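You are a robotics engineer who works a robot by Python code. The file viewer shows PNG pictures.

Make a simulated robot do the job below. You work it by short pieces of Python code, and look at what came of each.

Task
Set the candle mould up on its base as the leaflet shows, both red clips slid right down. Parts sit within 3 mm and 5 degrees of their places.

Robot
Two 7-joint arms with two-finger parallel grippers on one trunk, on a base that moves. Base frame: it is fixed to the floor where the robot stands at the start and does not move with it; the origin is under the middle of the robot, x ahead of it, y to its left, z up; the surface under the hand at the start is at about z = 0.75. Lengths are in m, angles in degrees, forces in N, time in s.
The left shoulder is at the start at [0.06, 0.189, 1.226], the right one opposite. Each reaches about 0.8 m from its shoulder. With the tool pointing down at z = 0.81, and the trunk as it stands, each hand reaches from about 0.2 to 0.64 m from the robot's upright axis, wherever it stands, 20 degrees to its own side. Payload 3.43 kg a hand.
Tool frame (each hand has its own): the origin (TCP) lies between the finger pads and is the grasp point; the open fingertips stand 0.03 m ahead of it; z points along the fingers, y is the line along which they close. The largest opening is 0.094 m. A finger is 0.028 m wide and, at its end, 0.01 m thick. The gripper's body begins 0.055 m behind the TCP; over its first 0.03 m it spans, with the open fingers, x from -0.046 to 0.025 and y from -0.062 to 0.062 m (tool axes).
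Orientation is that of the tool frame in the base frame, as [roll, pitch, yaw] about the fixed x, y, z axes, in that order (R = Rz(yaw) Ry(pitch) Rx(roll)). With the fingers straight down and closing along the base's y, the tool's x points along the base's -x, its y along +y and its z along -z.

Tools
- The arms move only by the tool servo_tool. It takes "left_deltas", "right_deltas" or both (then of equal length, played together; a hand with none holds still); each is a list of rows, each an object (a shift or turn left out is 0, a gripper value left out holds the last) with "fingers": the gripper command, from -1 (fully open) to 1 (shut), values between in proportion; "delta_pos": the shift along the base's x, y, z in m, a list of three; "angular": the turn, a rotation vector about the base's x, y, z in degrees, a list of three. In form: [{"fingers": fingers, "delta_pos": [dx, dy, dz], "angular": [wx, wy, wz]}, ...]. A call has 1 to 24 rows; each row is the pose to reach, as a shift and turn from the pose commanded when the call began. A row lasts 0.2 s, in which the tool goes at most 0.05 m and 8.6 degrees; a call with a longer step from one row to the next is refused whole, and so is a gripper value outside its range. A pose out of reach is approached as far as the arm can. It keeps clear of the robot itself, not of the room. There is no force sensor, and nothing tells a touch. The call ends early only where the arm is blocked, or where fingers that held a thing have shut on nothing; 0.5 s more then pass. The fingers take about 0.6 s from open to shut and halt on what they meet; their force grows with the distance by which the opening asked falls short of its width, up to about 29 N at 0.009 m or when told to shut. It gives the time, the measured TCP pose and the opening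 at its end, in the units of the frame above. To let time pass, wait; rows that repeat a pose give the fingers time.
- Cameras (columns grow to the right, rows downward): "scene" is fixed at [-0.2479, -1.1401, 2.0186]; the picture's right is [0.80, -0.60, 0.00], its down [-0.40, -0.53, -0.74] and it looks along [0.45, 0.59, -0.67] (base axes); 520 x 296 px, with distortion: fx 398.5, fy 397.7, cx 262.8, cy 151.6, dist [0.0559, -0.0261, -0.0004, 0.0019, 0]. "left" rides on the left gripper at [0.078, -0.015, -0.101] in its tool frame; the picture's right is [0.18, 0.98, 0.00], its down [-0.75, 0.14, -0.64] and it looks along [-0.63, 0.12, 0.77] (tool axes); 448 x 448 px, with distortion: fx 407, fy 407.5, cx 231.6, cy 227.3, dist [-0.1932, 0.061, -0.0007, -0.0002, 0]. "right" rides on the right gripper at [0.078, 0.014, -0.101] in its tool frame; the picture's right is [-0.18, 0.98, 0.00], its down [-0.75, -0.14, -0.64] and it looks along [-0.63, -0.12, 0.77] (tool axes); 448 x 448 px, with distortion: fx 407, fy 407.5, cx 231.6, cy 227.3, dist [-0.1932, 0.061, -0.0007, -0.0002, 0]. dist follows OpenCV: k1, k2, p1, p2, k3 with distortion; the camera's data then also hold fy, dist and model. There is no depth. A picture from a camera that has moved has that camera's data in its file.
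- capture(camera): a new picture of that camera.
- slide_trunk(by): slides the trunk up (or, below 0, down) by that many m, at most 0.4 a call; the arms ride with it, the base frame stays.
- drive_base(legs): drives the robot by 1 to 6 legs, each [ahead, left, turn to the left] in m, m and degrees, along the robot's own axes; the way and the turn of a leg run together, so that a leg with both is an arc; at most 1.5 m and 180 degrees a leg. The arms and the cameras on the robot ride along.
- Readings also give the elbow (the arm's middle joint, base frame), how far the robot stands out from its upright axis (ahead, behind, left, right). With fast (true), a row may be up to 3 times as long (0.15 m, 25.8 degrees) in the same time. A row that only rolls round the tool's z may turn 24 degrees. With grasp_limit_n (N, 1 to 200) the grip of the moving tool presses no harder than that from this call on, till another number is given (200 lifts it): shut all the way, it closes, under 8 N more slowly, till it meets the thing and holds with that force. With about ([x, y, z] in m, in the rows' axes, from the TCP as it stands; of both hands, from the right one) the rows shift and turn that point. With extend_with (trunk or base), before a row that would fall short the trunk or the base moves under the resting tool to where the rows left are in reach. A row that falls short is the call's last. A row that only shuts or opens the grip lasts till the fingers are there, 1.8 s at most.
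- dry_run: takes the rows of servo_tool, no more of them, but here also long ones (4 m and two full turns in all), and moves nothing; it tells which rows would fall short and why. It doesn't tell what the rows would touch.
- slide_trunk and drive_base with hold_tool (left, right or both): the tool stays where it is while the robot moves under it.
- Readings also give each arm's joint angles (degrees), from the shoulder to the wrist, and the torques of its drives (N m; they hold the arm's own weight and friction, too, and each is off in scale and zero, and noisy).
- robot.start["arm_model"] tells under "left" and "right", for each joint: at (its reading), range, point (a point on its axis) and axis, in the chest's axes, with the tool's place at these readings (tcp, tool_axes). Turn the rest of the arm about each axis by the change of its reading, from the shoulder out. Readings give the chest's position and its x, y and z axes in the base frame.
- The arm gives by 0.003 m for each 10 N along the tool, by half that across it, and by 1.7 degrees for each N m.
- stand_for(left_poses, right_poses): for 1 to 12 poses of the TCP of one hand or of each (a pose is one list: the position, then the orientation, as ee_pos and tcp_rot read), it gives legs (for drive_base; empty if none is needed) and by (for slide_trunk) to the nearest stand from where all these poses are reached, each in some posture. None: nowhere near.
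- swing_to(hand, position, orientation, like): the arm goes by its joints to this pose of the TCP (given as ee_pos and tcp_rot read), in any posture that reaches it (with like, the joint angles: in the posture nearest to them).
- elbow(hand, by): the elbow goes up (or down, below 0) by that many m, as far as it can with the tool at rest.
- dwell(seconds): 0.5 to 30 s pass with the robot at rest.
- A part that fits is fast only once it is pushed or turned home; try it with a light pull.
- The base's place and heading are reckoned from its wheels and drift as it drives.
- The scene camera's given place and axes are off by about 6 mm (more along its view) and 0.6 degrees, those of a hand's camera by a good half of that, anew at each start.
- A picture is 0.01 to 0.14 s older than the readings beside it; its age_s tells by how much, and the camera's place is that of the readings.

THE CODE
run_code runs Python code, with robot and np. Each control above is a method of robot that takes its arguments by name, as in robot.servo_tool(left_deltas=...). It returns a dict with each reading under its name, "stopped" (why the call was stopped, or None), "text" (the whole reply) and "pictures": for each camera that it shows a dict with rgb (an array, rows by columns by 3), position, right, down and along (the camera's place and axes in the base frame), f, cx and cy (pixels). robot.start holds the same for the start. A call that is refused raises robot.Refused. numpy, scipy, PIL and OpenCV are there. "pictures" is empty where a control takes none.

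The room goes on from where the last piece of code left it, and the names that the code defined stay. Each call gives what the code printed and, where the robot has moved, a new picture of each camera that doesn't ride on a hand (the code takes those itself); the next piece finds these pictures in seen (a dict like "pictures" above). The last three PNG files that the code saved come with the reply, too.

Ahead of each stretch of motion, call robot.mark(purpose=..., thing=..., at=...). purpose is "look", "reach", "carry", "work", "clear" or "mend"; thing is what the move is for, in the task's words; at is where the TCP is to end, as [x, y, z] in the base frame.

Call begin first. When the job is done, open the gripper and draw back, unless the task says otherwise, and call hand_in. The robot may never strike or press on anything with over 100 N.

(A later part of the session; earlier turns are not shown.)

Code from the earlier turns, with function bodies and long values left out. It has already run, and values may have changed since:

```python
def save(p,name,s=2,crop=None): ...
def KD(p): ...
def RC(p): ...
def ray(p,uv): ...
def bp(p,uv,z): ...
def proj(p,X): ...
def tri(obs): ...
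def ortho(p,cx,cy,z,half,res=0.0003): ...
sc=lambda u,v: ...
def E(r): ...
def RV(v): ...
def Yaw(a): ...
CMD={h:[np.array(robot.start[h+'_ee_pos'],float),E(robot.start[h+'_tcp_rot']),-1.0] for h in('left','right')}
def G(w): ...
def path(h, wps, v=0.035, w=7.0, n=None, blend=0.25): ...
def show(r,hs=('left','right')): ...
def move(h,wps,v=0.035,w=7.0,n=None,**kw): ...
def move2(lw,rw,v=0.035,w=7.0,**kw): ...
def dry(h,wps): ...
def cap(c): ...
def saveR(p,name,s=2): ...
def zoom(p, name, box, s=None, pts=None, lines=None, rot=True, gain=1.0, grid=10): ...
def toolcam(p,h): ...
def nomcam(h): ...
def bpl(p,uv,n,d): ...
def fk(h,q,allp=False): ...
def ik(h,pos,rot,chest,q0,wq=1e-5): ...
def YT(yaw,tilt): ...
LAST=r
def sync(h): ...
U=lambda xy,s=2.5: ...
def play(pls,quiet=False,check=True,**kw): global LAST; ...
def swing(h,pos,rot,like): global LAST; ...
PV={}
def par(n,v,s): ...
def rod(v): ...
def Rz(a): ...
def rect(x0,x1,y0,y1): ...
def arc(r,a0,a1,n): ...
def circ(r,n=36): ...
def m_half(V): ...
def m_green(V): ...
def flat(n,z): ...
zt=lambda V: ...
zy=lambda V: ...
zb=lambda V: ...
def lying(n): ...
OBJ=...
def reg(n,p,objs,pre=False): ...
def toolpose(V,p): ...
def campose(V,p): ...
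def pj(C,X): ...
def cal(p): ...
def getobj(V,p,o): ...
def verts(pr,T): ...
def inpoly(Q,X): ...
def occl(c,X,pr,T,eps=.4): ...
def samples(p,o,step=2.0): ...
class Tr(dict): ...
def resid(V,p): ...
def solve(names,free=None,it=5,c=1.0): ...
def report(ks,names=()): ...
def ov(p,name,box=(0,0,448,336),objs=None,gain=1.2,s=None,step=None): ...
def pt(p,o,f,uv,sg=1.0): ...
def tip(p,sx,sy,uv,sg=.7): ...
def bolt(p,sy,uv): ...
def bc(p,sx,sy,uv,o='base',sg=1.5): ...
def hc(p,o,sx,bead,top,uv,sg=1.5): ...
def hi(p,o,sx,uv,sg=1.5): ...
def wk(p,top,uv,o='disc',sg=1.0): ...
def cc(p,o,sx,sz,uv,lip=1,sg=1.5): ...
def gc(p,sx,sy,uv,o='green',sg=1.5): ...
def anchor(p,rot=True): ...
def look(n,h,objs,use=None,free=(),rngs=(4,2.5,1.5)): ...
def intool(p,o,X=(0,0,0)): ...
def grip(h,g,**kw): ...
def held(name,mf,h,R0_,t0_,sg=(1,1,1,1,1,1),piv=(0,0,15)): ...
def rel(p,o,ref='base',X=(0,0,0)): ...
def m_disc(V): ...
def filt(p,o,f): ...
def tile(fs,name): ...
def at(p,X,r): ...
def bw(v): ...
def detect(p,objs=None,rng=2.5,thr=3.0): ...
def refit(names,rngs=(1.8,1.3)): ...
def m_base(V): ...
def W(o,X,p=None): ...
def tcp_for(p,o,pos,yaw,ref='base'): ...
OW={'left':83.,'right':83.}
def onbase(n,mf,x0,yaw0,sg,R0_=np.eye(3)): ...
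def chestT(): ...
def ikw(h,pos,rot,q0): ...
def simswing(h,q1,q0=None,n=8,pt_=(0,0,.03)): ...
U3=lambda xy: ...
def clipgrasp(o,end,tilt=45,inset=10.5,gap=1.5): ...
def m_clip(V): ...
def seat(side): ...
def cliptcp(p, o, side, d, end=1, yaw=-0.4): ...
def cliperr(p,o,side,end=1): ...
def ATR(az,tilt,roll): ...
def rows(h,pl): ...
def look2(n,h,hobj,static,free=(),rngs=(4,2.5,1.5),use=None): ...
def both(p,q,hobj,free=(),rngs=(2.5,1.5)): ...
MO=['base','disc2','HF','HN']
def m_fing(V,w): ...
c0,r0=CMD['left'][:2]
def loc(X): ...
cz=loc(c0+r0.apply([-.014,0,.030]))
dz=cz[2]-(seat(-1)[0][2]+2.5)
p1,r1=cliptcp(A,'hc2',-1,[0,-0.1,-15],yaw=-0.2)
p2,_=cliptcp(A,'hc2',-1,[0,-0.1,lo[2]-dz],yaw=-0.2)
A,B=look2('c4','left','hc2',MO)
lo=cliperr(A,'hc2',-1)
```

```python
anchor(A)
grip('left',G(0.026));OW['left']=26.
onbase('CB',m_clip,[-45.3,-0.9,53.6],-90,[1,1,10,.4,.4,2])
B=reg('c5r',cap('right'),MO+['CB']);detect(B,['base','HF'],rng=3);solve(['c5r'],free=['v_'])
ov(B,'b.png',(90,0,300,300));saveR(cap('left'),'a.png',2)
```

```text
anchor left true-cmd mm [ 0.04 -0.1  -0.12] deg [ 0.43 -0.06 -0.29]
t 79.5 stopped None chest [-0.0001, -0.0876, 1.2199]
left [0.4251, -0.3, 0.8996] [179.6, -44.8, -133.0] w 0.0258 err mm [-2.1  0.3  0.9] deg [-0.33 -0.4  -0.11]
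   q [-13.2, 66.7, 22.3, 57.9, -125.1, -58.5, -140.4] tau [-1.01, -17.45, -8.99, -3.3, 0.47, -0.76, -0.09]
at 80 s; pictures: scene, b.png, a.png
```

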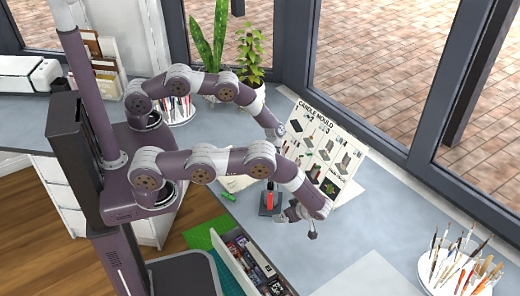

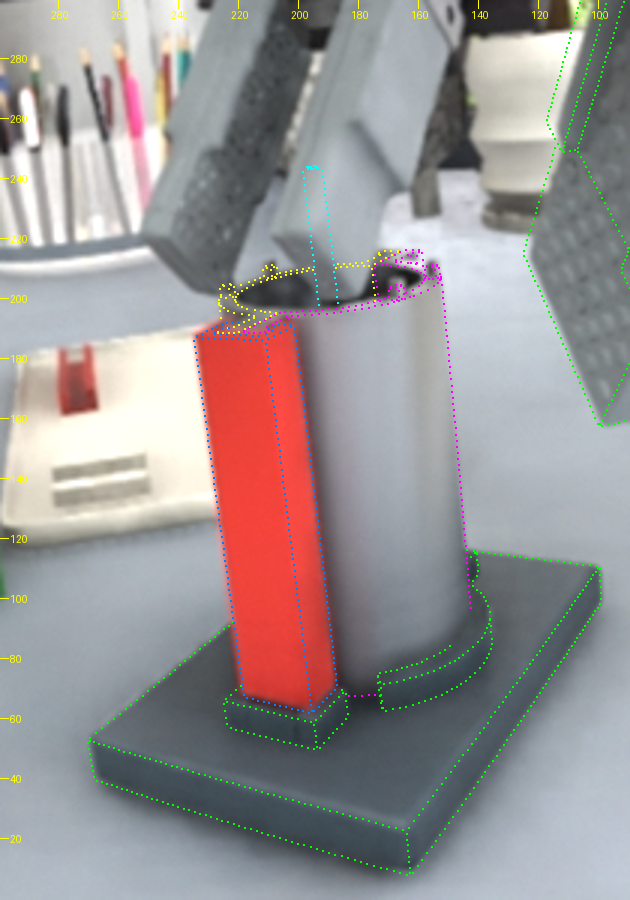

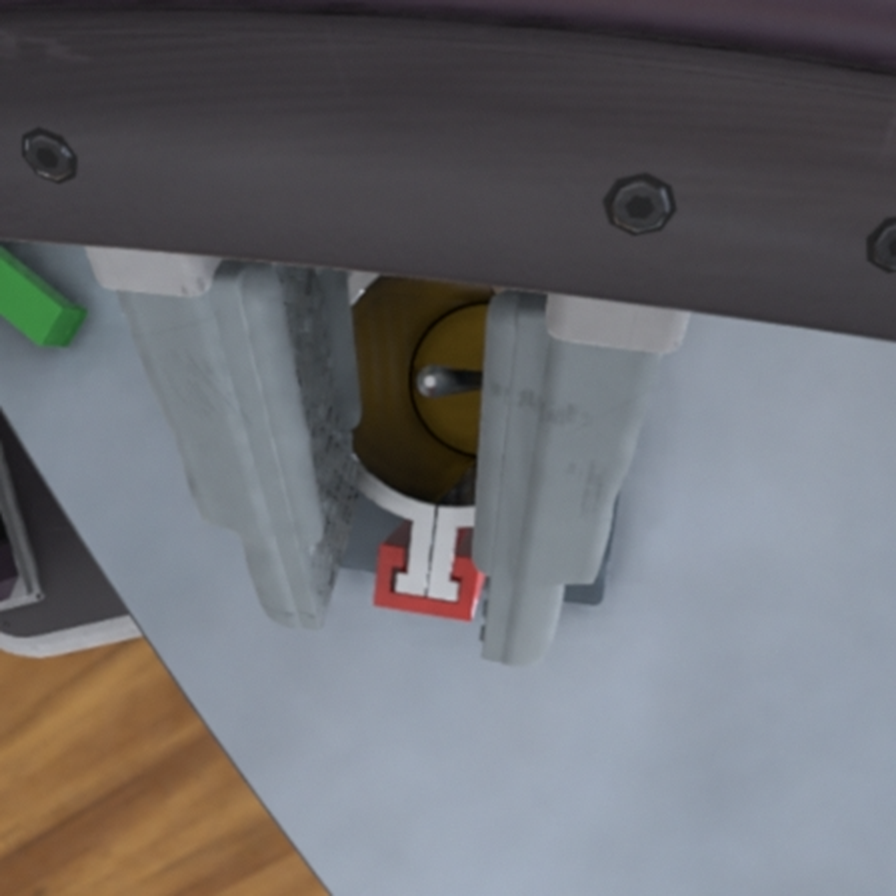

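```python
c0=CMD['left'][0];PL=([0.545,-0.01,0.95],YT(75,-82))
robot.mark(purpose='clear',thing='first red clip',at=PL[0])
move('left',[(c0+[0,0,0.045],),(c0+[0.03,0.05,0.075],YT(52,-52),G(0.05)),(PL[0],PL[1],-1)])
L13=look('L13','left',MO+['CB'],use=['base','HF','HN'],rngs=(5,3,1.5))
g,rg=clipgrasp('clip1',-1,gap=1.8,inset=10)
robot.mark(purpose='reach',thing='second red clip',at=[float(a) for a in g])
anchor(B)
move('right',[([0.352,-0.36,0.935],YT(90,44),G(0.05)),([0.36,-0.10,0.92],rg,G(0.032)),(g+[0,-0.015,0.06],),(g+[0,-0.002,0.022],)],v=0.038)
R19=look('R19','right',['clip1']);print(intool(R19,'clip1',(0,0,-36)))
ov(L13,'a.png');ov(R19,'b.png')
S=cap('scene');save(S,'c.png',10,(185,130,285,225))
```

```text
t 83.1 stopped None chest [0.0004, -0.0865, 1.2191]
left [0.5433, -0.0098, 0.9507] [-178.2, -82.1, -106.4] w 0.0923 err mm [-1.7  0.2  0.7] deg [-0.16 -0.21  0.38]
   q [33.7, 81.8, 18.4, 45.9, -117.9, -98.7, -150.3] tau [-1.2, -17.26, -8.37, -2.99, 0.68, -1.09, -0.09]
v_L13 [1.04 1.73 0.1  0.22 0.06 0.12] +- [0.46 0.47 0.5  0.08 0.07 0.08]
L13 pts [] edges 449 0.29
true-cmd mm [-0.45  1.02  0.63] deg [-0.01 -0.12  0.51]
anchor right true-cmd mm [ 0.69 -0.16  0.54] deg [-0.1   0.16 -0.19]
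t 86.9 stopped None chest [0.0005, -0.0849, 1.2204]
right [0.3655, 0.0015, 0.8104] [-179.5, 45.0, -90.8] w 0.031 err mm [-1.3  1.   0.3] deg [-0.01 -0.35 -0.07]
   q [-40.6, 81.8, 5.7, 83.3, -77.7, -42.1, 12.7] tau [0.07, -15.77, -8.11, -2.19, 0.15, -0.79, 0.0]
v_R19 [-0.2  -0.05 -0.56 -0.02 -0.02  0.11] +- [0.12 0.35 0.2  0.08 0.12 0.06]
R19 pts [] edges 221 0.19
true-cmd mm [-0.88  1.19  0.47] deg [-0.08 -0.32  0.02]
(array([[-0.0043, -0.7062, -0.708 ],
       [ 1.    , -0.0056, -0.0004],
       [-0.0037, -0.708 ,  0.7062]]), array([30.6098, -0.5549, 47.6921]))
at 87 s; pictures: scene, a.png, b.png, c.png
```

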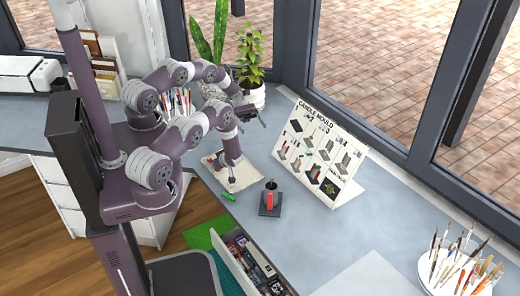

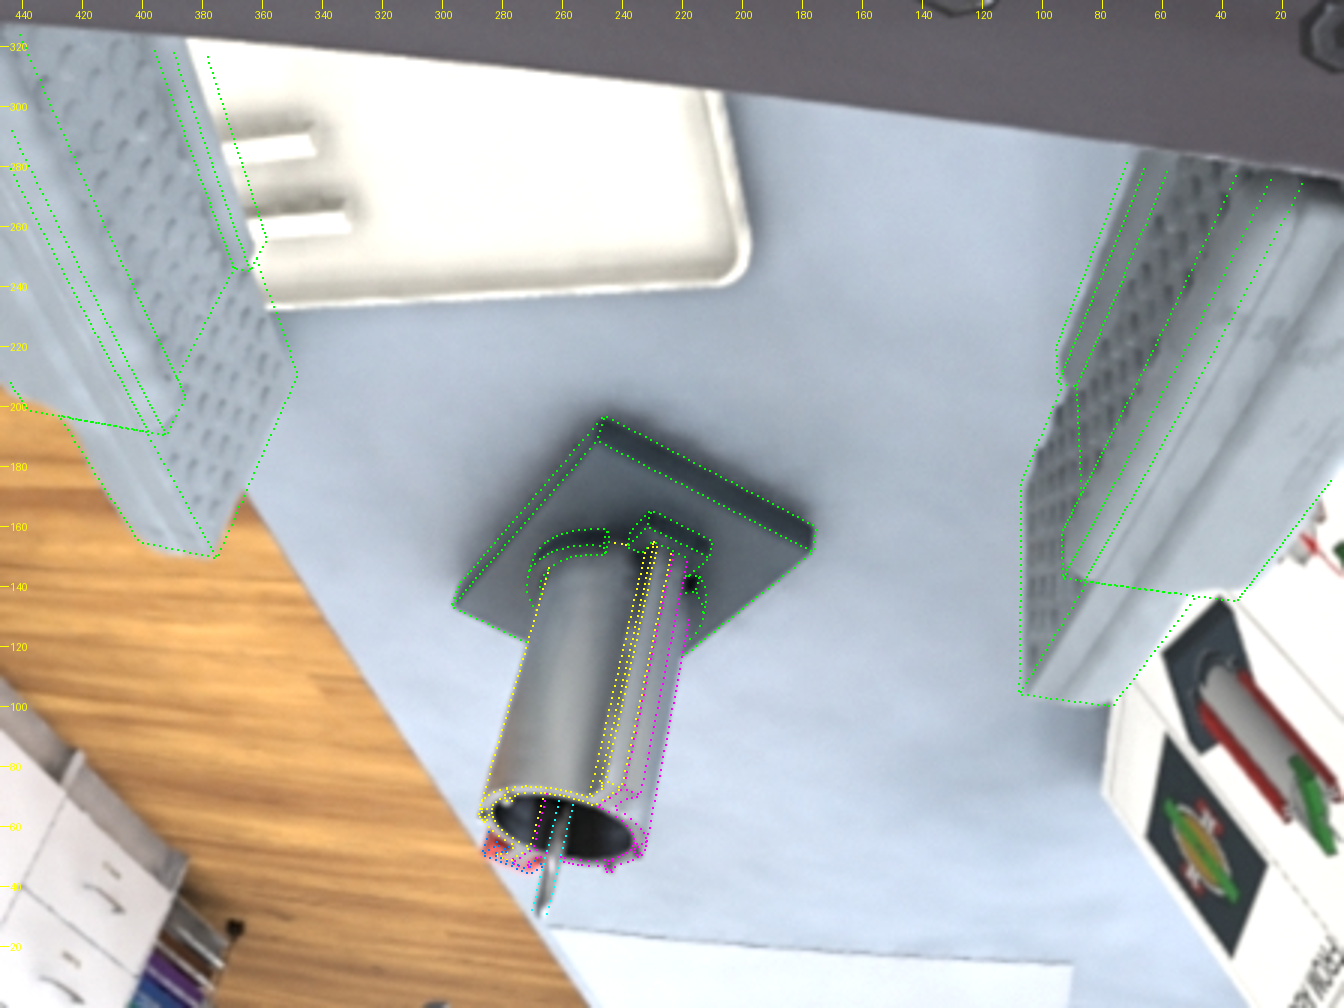

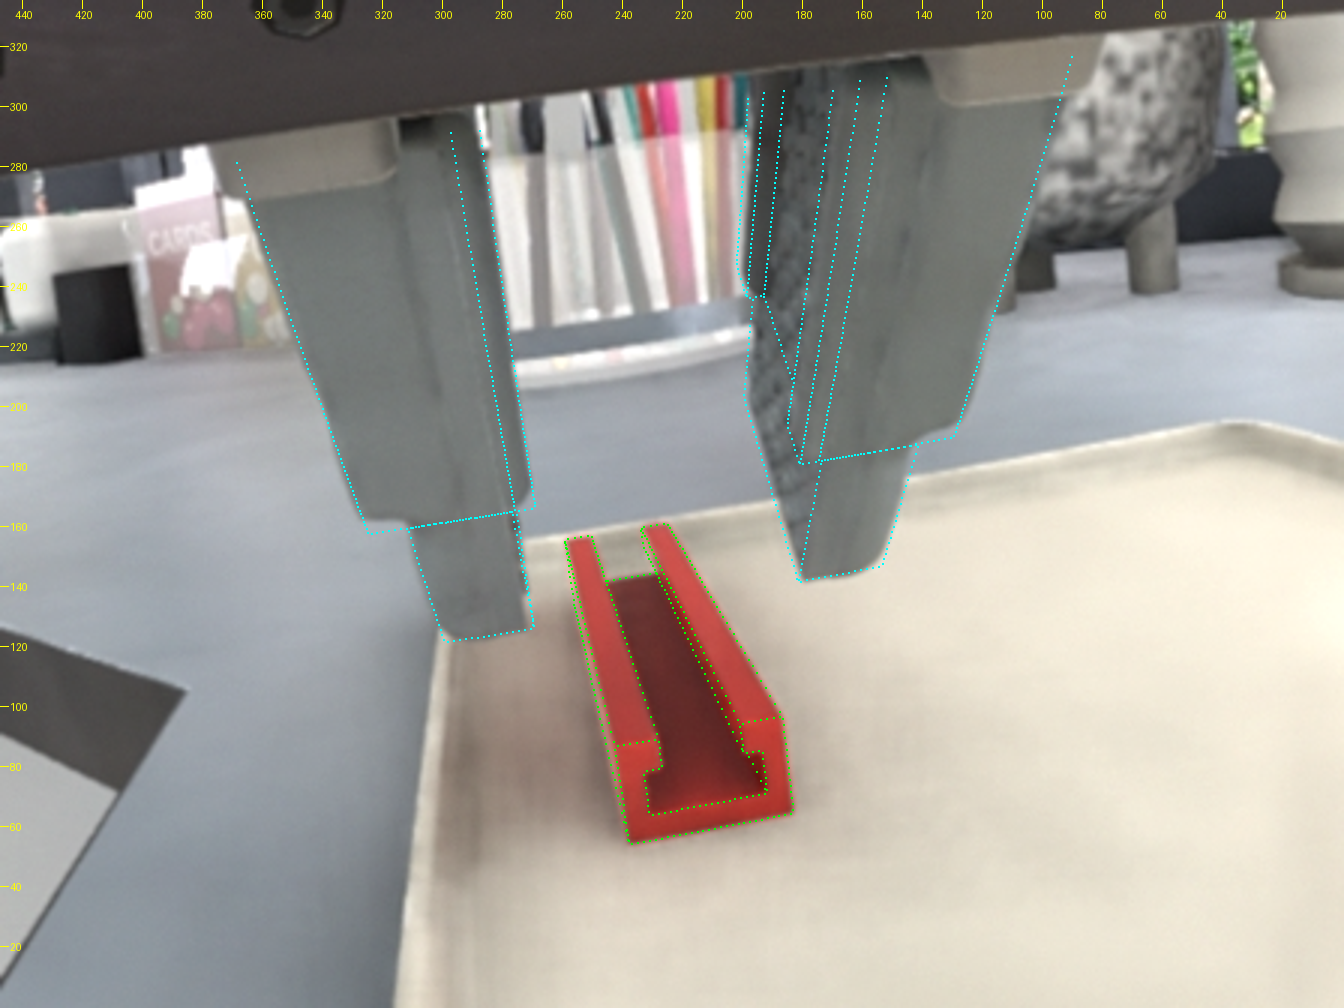

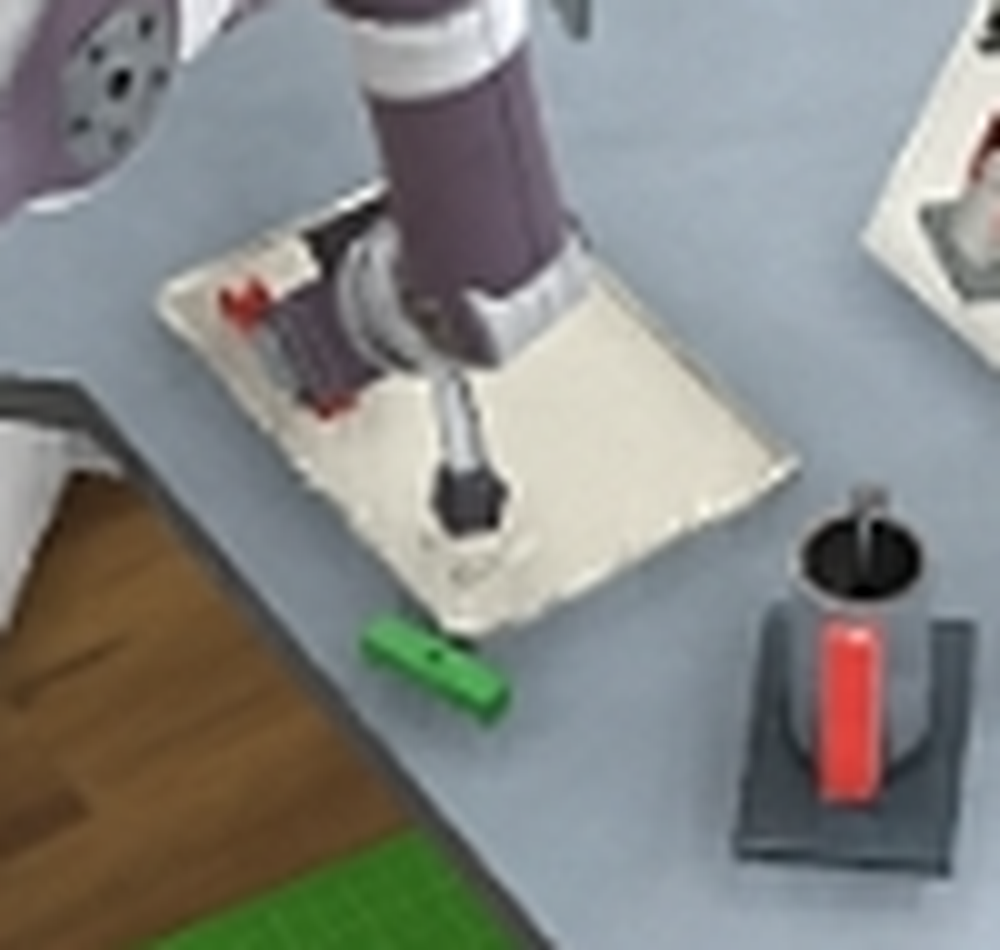

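```python
rim=bp(cal(R19),U3([(433,700),(418,950)]),0.765);print(rim,g)
assert rim[:,0].max()<g[0]-0.029
anchor(R19)
move('right',[(g,rg)],n=4)
R20=look('R20','right',['clip1']);print(intool(R20,'clip1',(0,0,-36)))
Rh,th=intool(R20,'clip1');held('hc1',m_clip,'right',Rh,th,(.5,.7,.5,1,1,1),piv=(10,0,26))
anchor(R20)
grip('right',1.0)
R21=look('R21','right',['hc1'],free=['hc1'],rngs=(2.5,1.5))
ov(R21,'a.png',(120,60,330,260),gain=1.2)
OW['right']=18.8
c0=CMD['right'][0];pA,rA=cliptcp(R21,'hc1',1,[0,0,6],-1,-0.2)
wp=[(c0+[0,0,0.03],),(c0+[0.005,-0.005,0.085],ATR(88,45,-10)),([0.385,-0.04,0.935],ATR(78,45,-60)),([0.405,-0.12,0.975],ATR(64,45,-120)),(cliptcp(R21,'hc1',1,[0,35,25],-1)[0],ATR(48,45,-177)),(pA,rA)]
pl=path('right',wp,0.035,8);q=np.array(LAST['right_joint angles']);e_=intool(R21,'hc1',(0,6,46))[1]/1000
for p,r,_ in pl[::2]+pl[-1:]+[(pA-[0,0,.066],rA,0)]:
    q,e=ikw('right',p,r,q);print(p,'end',p+r.apply(e_),'cam',p+r.apply([.078,.015,-.101]),np.round(q),round(e*1000,1))
print(len(pl));dry('right',wp+[(pA-[0,0,.066],)])
```

```text
[[ 0.3358  0.0334  0.765 ]
 [ 0.3358 -0.0258  0.765 ]] [0.3668 0.0025 0.7881]
anchor right true-cmd mm [-0.88  1.19  0.47] deg [-0.08 -0.32  0.02]
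t 88.1 stopped None chest [0.0005, -0.085, 1.2204]
right [0.3669, 0.002, 0.7878] [179.9, 45.3, -91.1] w 0.031 err mm [ 0.1 -0.5 -0.3] deg [0.3  0.06 0.05]
   q [-40.5, 86.4, 5.1, 78.7, -78.7, -42.4, 14.0] tau [-0.52, -15.95, -8.14, -2.25, 0.16, -0.66, -0.01]
v_R20 [ 0.07  0.13 -0.31 -0.02 -0.03 -0.01] +- [0.09 0.39 0.14 0.07 0.12 0.06]
R20 pts [] edges 209 0.23
true-cmd mm [-0.1   0.13 -0.12] deg [0.2  0.04 0.05]
(array([[-0.    , -0.7095, -0.7047],
       [ 1.    ,  0.0008, -0.0009],
       [ 0.0012, -0.7047,  0.7095]]), array([15.4804, -0.1423, 30.9489]))
anchor right true-cmd mm [-0.1   0.13 -0.12] deg [0.2  0.04 0.05]
t 88.6 stopped None chest [0.0005, -0.085, 1.2204]
right [0.3668, 0.0016, 0.7878] [-180.0, 45.4, -90.9] w 0.0187 err mm [ 0.1 -1.  -0.2] deg [ 0.2  -0.05  0.13]
   q [-40.4, 86.4, 5.2, 78.8, -78.5, -42.5, 13.7] tau [-0.14, -16.13, -7.96, -1.98, 0.1, -0.79, 0.03]
hc1 [-0.18  0.19  0.08 -0.4   0.14  0.41] +- [0.19 0.07 0.37 0.32 0.1  0.3 ]
v_R21 [ 0. -0.  0.  0.  0. -0.] +- [0.9  0.9  0.9  0.13 0.13 0.13]
R21 pts [] edges 154 0.22
true-cmd mm [-0.18 -0.53  0.32] deg [ 0.09 -0.06  0.07]
[0.3667 0.0026 0.7997] end [0.3684 0.0958 0.7728] cam [ 0.3495 -0.1237  0.8156] [-41.  84.   5.  81. -79. -42.  14.] 0.0
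[ 0.3703 -0.001   0.858 ] end [0.3673 0.092  0.8306] cam [ 0.3615 -0.1283  0.8733] [-40.  74.   6.  90. -79. -42.   8.] 0.0
[ 0.3753 -0.0127  0.8899] end [0.3641 0.0786 0.859 ] cam [ 0.3825 -0.1397  0.9079] [-39.  67.   7.  96. -78. -41.  -8.] 0.0
[ 0.38   -0.0259  0.9118] end [0.3618 0.0621 0.8753] cam [ 0.4026 -0.15    0.9363] [-37.  62.   8.  99. -76. -41. -26.] 0.0
[ 0.3847 -0.0392  0.9336] end [0.3614 0.0445 0.8904] cam [ 0.4202 -0.1579  0.9676] [-36.  58.   8. 103. -73. -41. -44.] 0.0
[ 0.3906 -0.0625  0.9463] end [0.3652 0.014  0.8924] cam [ 0.435  -0.1722  0.9965] [-33.  55.   9. 106. -72. -40. -62.] 0.0
[ 0.3966 -0.0866  0.9583] end [ 0.3724 -0.0181  0.894 ] cam [ 0.4446 -0.1849  1.0256] [-30.  51.  10. 108. -71. -39. -81.] 0.0
[ 0.4027 -0.1106  0.9703] end [ 0.3829 -0.0504  0.8968] cam [ 0.449  -0.1963  1.0541] [-27.  48.  12. 110. -69. -40. -99.] 0.0
[ 0.4079 -0.1472  0.9767] end [ 0.3953 -0.0977  0.8942] cam [ 0.4477 -0.2168  1.0771] [ -22.   45.   14.  111.  -70.  -40. -118.] 0.0
[ 0.4126 -0.1919  0.9794] end [ 0.41   -0.1544  0.89  ] cam [ 0.4407 -0.2429  1.094 ] [ -16.   42.   19.  109.  -71.  -39. -136.] 0.0
[ 0.4173 -0.2366  0.9822] end [ 0.4273 -0.2101  0.8893] cam [ 0.4289 -0.2695  1.1058] [  -9.   37.   28.  104.  -73.  -40. -152.] 0.0
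[ 0.4376 -0.2737  0.97  ] end [ 0.4552 -0.2534  0.8768] cam [ 0.4388 -0.2963  1.0965] [  -4.   39.   31.   95.  -79.  -40. -158.] 0.0
[ 0.4452 -0.2808  0.9644] end [ 0.4633 -0.2611  0.8711] cam [ 0.4456 -0.3022  1.0911] [  -4.   41.   30.   93.  -81.  -40. -157.] 0.0
[ 0.4452 -0.2808  0.8984] end [ 0.4633 -0.2611  0.8051] cam [ 0.4456 -0.3022  1.0251] [  -4.   48.   39.   80.  -77.  -40. -162.] 0.0
24
every row is in reach
at 89 s; pictures: scene, a.png
```

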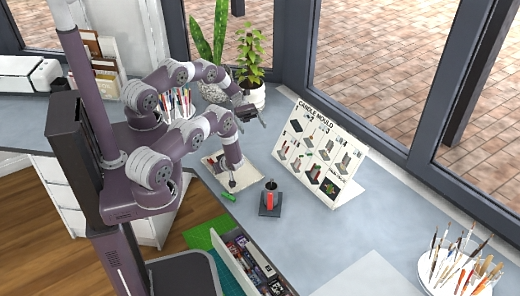

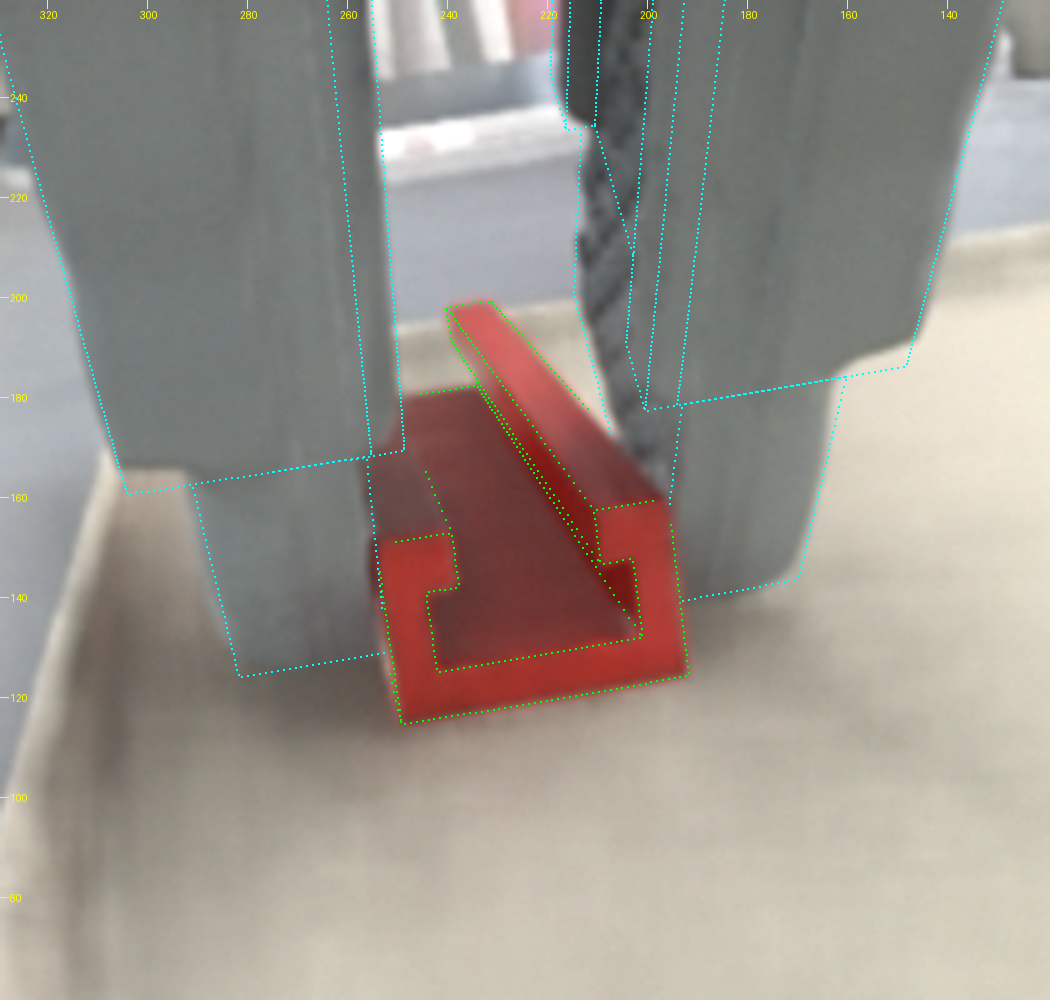

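```python
wp[1]=(c0+[0.0,-0.005,0.085],wp[1][1]);wp[2]=([0.373,-0.04,0.935],wp[2][1]);wp[3]=([0.395,-0.12,0.975],wp[3][1])
robot.mark(purpose='carry',thing='second red clip',at=[float(a) for a in pA])
move('right',wp,v=0.035,w=8)
A,B=look2('d1','right','hc1',MO);cliperr(A,'hc1',1,-1);both(A,B,'hc1');lo=cliperr(A,'hc1',1,-1)
ov(A,'a.png',(185,150,275,315),gain=1.3);ov(B,'b.png',(205,20,295,110));zoom(A,'c.png',(205,165,265,225),gain=1.6)
```

```text
t 93.9 stopped None chest [0.0, -0.086, 1.2195]
right [0.4451, -0.2815, 0.9645] [179.8, -44.7, 47.6] w 0.0187 err mm [-0.1 -0.7  0.1] deg [-0.03 -0.08  0.  ]
   q [-3.8, 38.5, 34.1, 91.0, -81.1, -39.3, -156.6] tau [-0.73, -14.29, -8.78, -2.57, 0.25, -0.7, -0.01]
low end [-0.87 -1.36  5.38] top end [-0.92 -1.32 97.12] yaw -0.29
hc1 [-0.26  0.21  0.21 -0.25  0.01  0.34] +- [0.16 0.06 0.31 0.29 0.11 0.26]
v_d1l [1.14 2.04 0.02 0.25 0.06 0.11] +- [0.42 0.46 0.53 0.08 0.06 0.08]
v_d1r [ 0.07 -0.35 -1.18 -0.    0.   -0.  ] +- [0.19 0.22 0.38 0.12 0.1  0.12]
d1r pts [] edges 208 0.2
d1l pts [] edges 519 0.27
low end [-1.   -1.21  4.72] top end [-0.81 -1.26 96.47] yaw -0.15
at 94 s; pictures: scene, a.png, b.png, c.png
```

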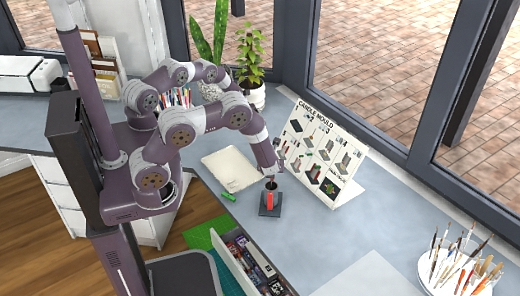

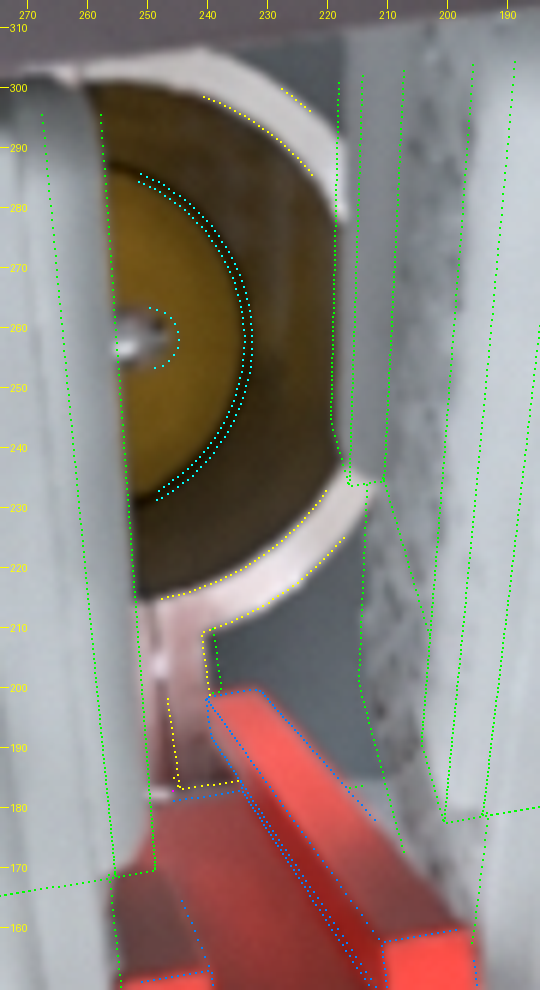

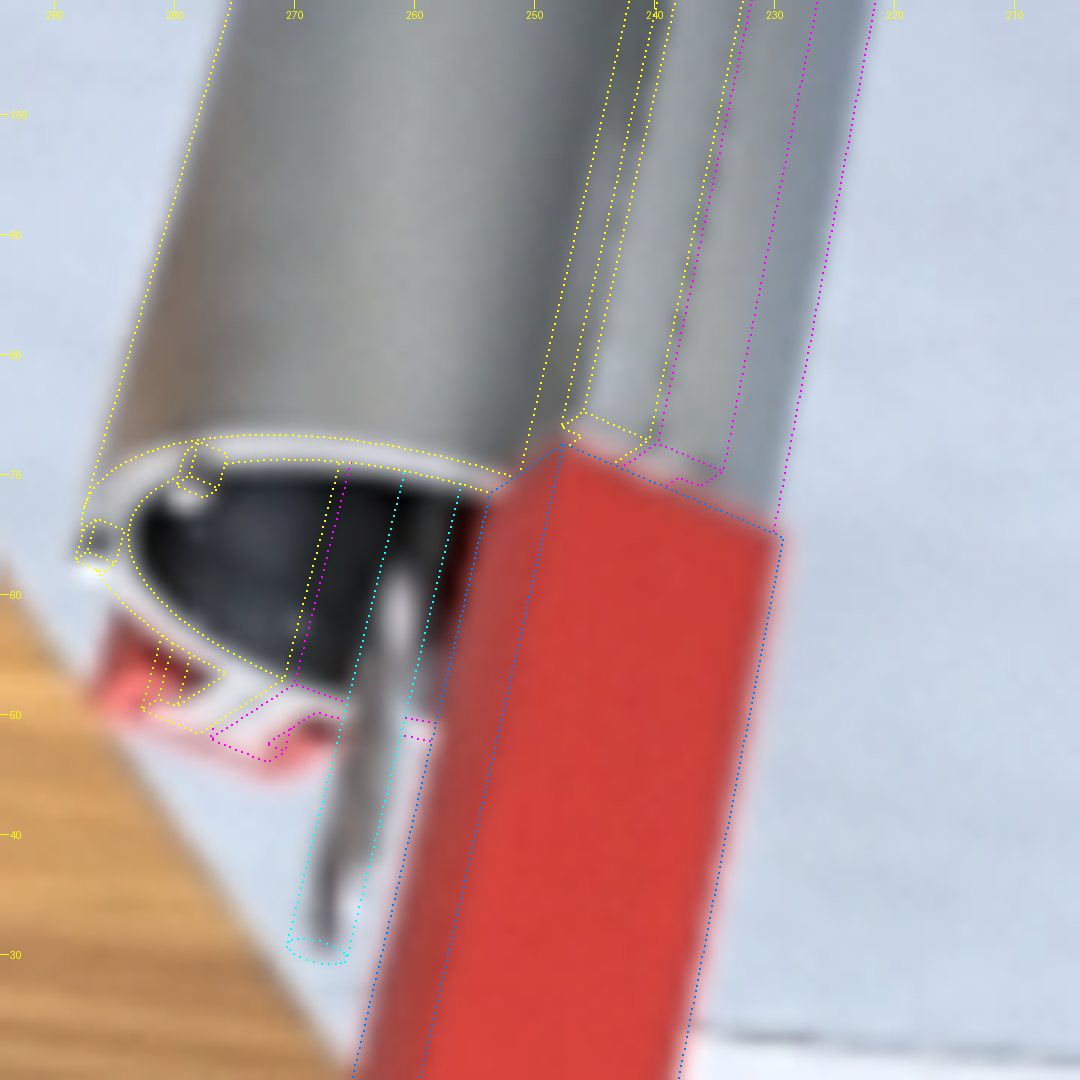

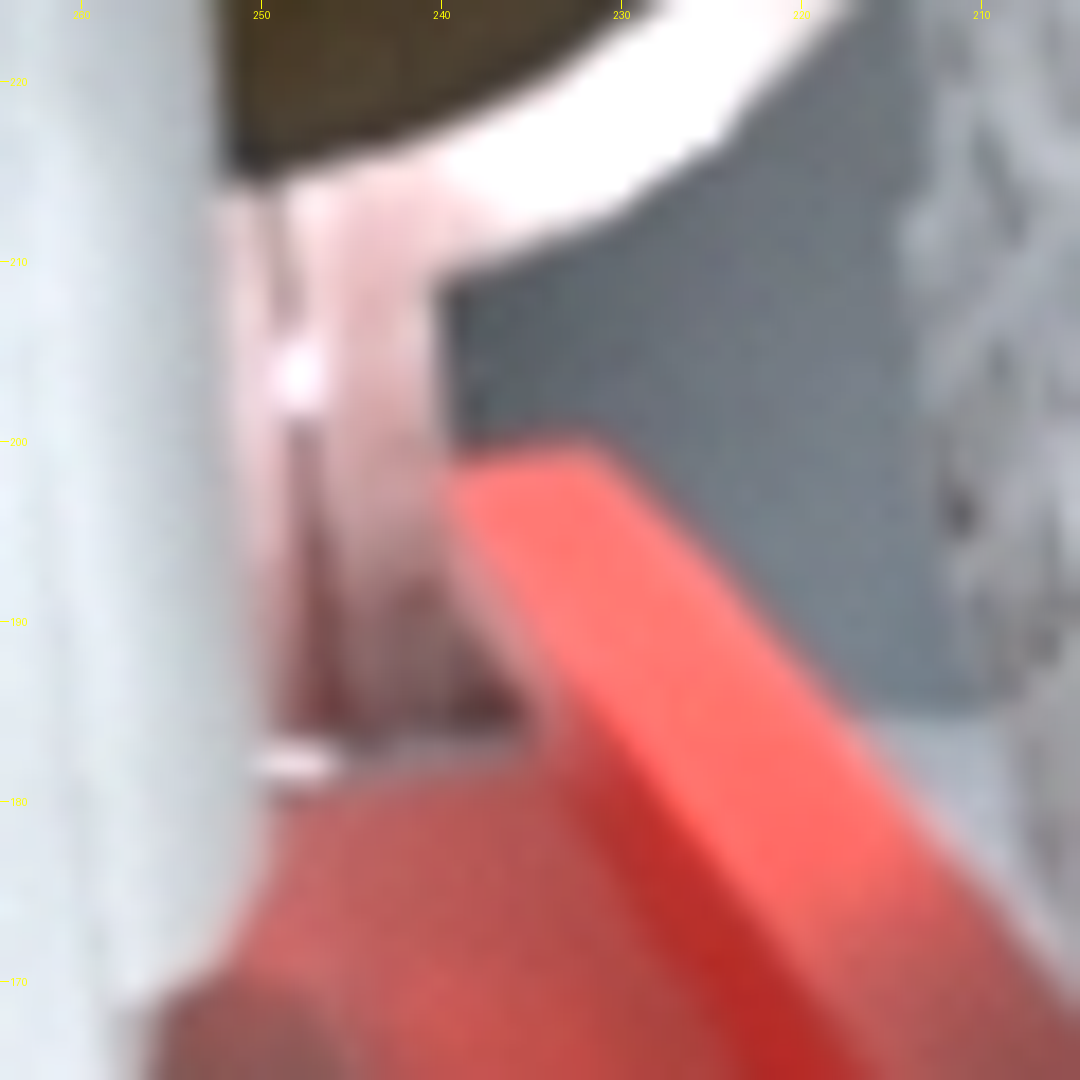

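```python
anchor(A)
move('right',[(CMD['right'][0]+bw(np.array([0,0,2.0])-lo),)],n=2)
A,B=look2('d2','right','hc1',MO);cliperr(A,'hc1',1,-1);both(A,B,'hc1');lo=cliperr(A,'hc1',1,-1)
ov(B,'b.png',(205,20,295,110));zoom(A,'c.png',(205,165,265,225),gain=1.3)
```

```text
anchor right true-cmd mm [ 0.27 -1.44 -1.12] deg [-0.01 -0.02 -0.1 ]
t 94.5 stopped None chest [0.0, -0.0859, 1.2195]
right [0.4463, -0.2794, 0.9608] [179.8, -44.7, 47.5] w 0.0187 err mm [1.1 1.2 0.2] deg [-0.02 -0.06  0.01]
   q [-4.0, 38.8, 34.3, 90.7, -80.7, -39.3, -156.9] tau [-0.36, -13.63, -8.78, -2.96, 0.2, -0.83, 0.01]
low end [ 0.66 -0.28  2.61] top end [ 0.73 -0.24 94.36] yaw -0.22
hc1 [-0.21  0.22  0.12 -0.24  0.01  0.31] +- [0.17 0.06 0.32 0.29 0.11 0.26]
v_d2l [ 1.06  1.96 -0.04  0.23  0.06  0.14] +- [0.42 0.46 0.54 0.08 0.06 0.08]
v_d2r [-0.57 -0.72 -0.62  0.02 -0.01  0.01] +- [0.19 0.21 0.4  0.12 0.1  0.12]
d2r pts [] edges 200 0.18
d2l pts [] edges 520 0.29
low end [ 0.63 -0.18  2.38] top end [ 0.68 -0.15 94.12] yaw -0.17
at 95 s; pictures: scene, b.png, c.png
```

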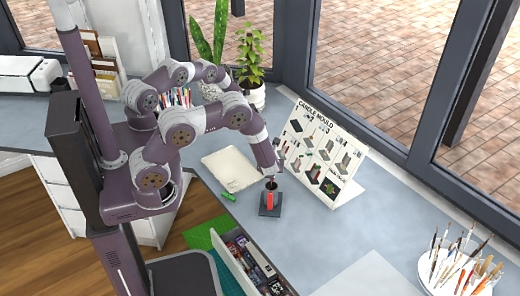

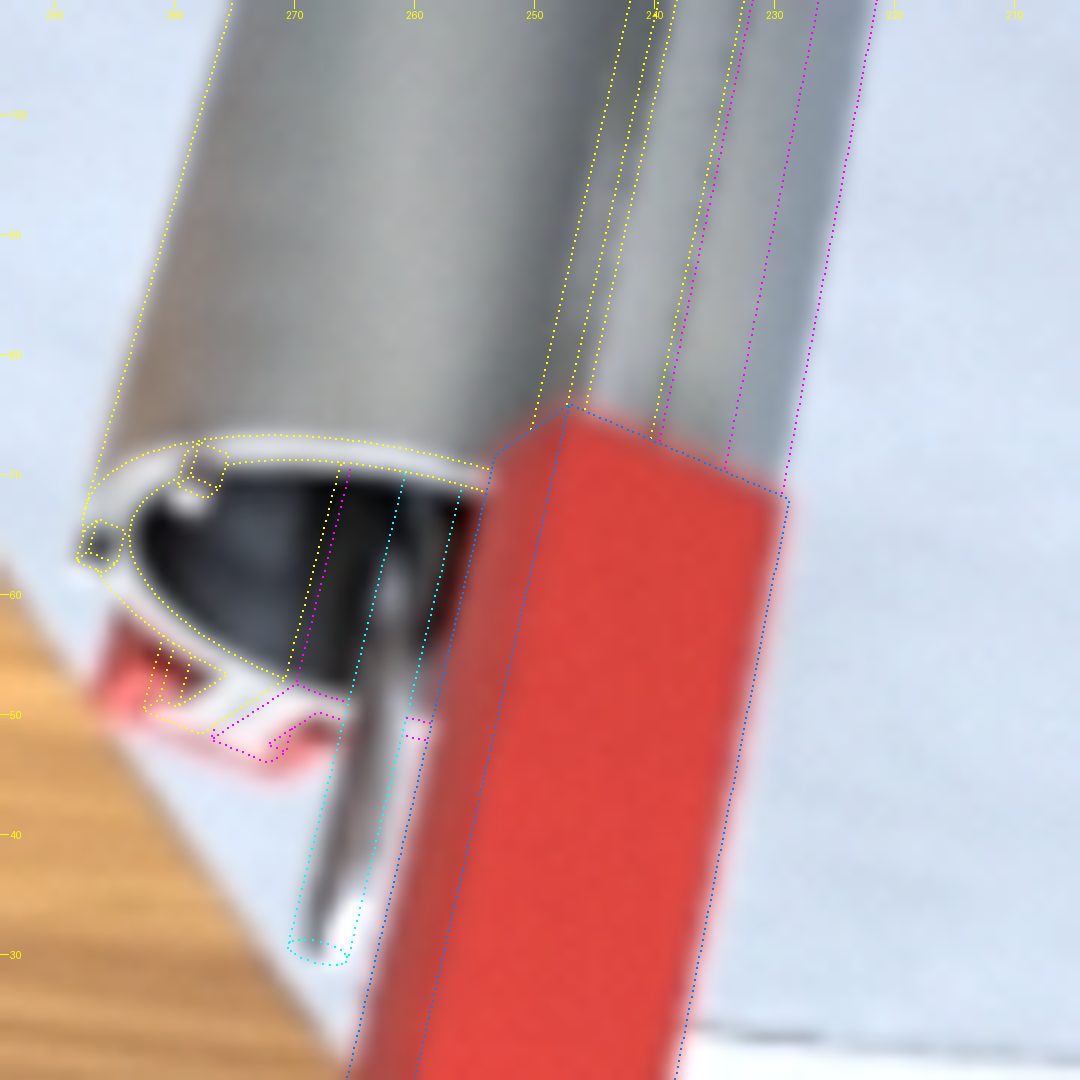

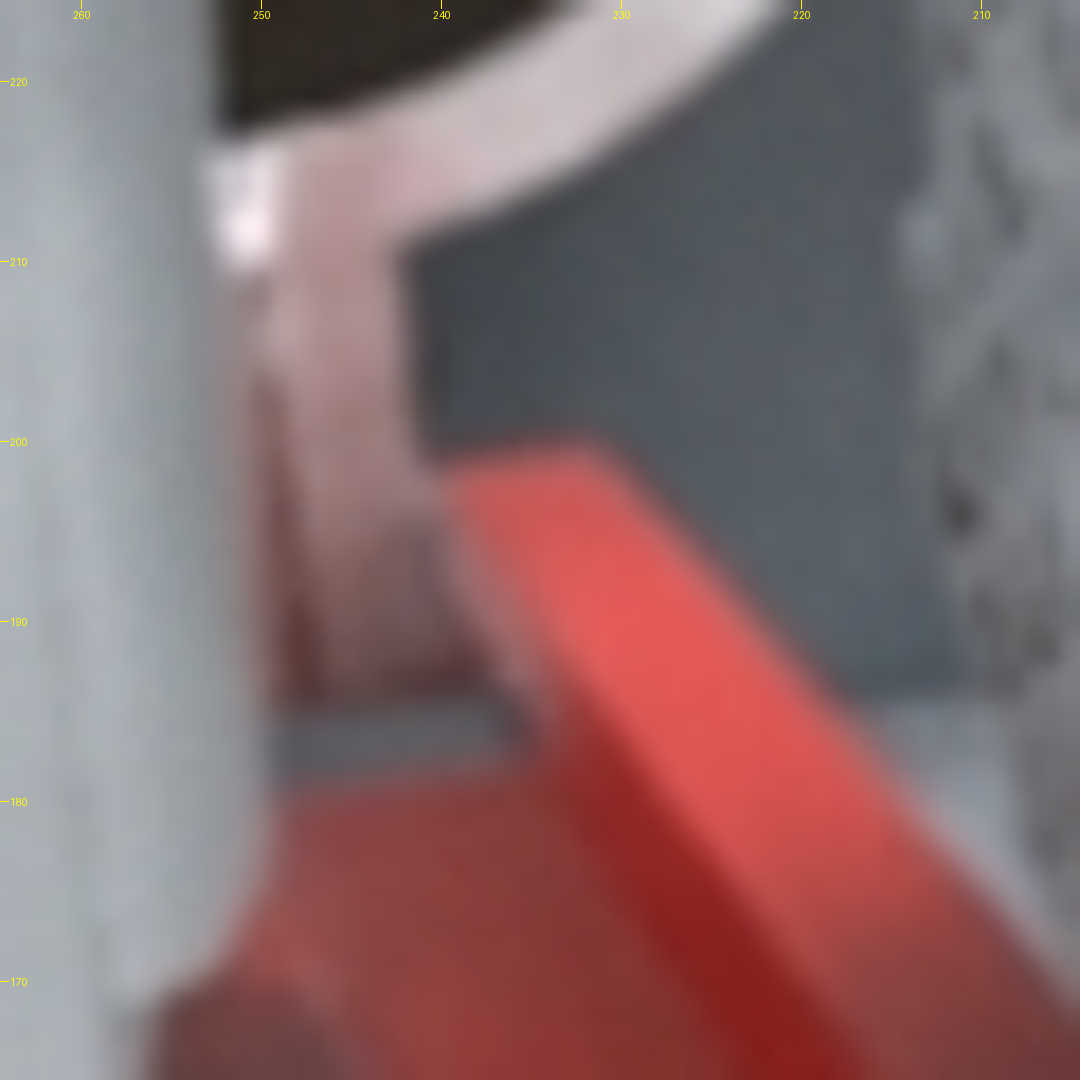

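```python
anchor(A);c0=CMD['right'][0]
robot.mark(purpose='work',thing='second red clip',at=[float(a) for a in c0+[0,0,-0.06]])
move('right',[(c0+bw([-0.7,0.05,-1.2]),),(c0+bw([-0.7,0.05,-6.0]),)],n=4)
A,B=look2('d3','right','hc1',MO);cliperr(A,'hc1',1,-1);both(A,B,'hc1');lo=cliperr(A,'hc1',1,-1)
ov(B,'b.png',(205,20,295,110));zoom(A,'c.png',(205,165,265,225),gain=1.3)
```

```text
anchor right true-cmd mm [0.4  0.34 0.24] deg [ 0.03 -0.09 -0.05]
t 95.5 stopped None chest [0.0, -0.086, 1.2195]
right [0.4444, -0.2804, 0.9539] [179.9, -44.7, 47.2] w 0.0187 err mm [-0.7  0.4 -0.9] deg [-0.01  0.08 -0.17]
   q [-3.8, 39.7, 34.8, 90.0, -80.1, -39.5, -157.8] tau [-0.37, -14.35, -8.68, -2.7, 0.25, -0.74, 0.01]
low end [-0.93 -0.26 -4.39] top end [-0.83 -0.38 87.35] yaw -0.29
hc1 [-0.19  0.23  0.06 -0.18  0.    0.25] +- [0.17 0.06 0.31 0.3  0.14 0.27]
v_d3l [ 1.05  1.96 -0.    0.25  0.07  0.11] +- [0.43 0.46 0.54 0.08 0.06 0.08]
v_d3r [ 0.77 -1.35 -0.76  0.01  0.01  0.01] +- [0.18 0.21 0.39 0.12 0.11 0.12]
d3r pts [] edges 201 0.21
d3l pts [] edges 514 0.28
low end [-0.97 -0.26 -4.4 ] top end [-0.85 -0.42 87.34] yaw -0.21
at 96 s; pictures: scene, b.png, c.png
```

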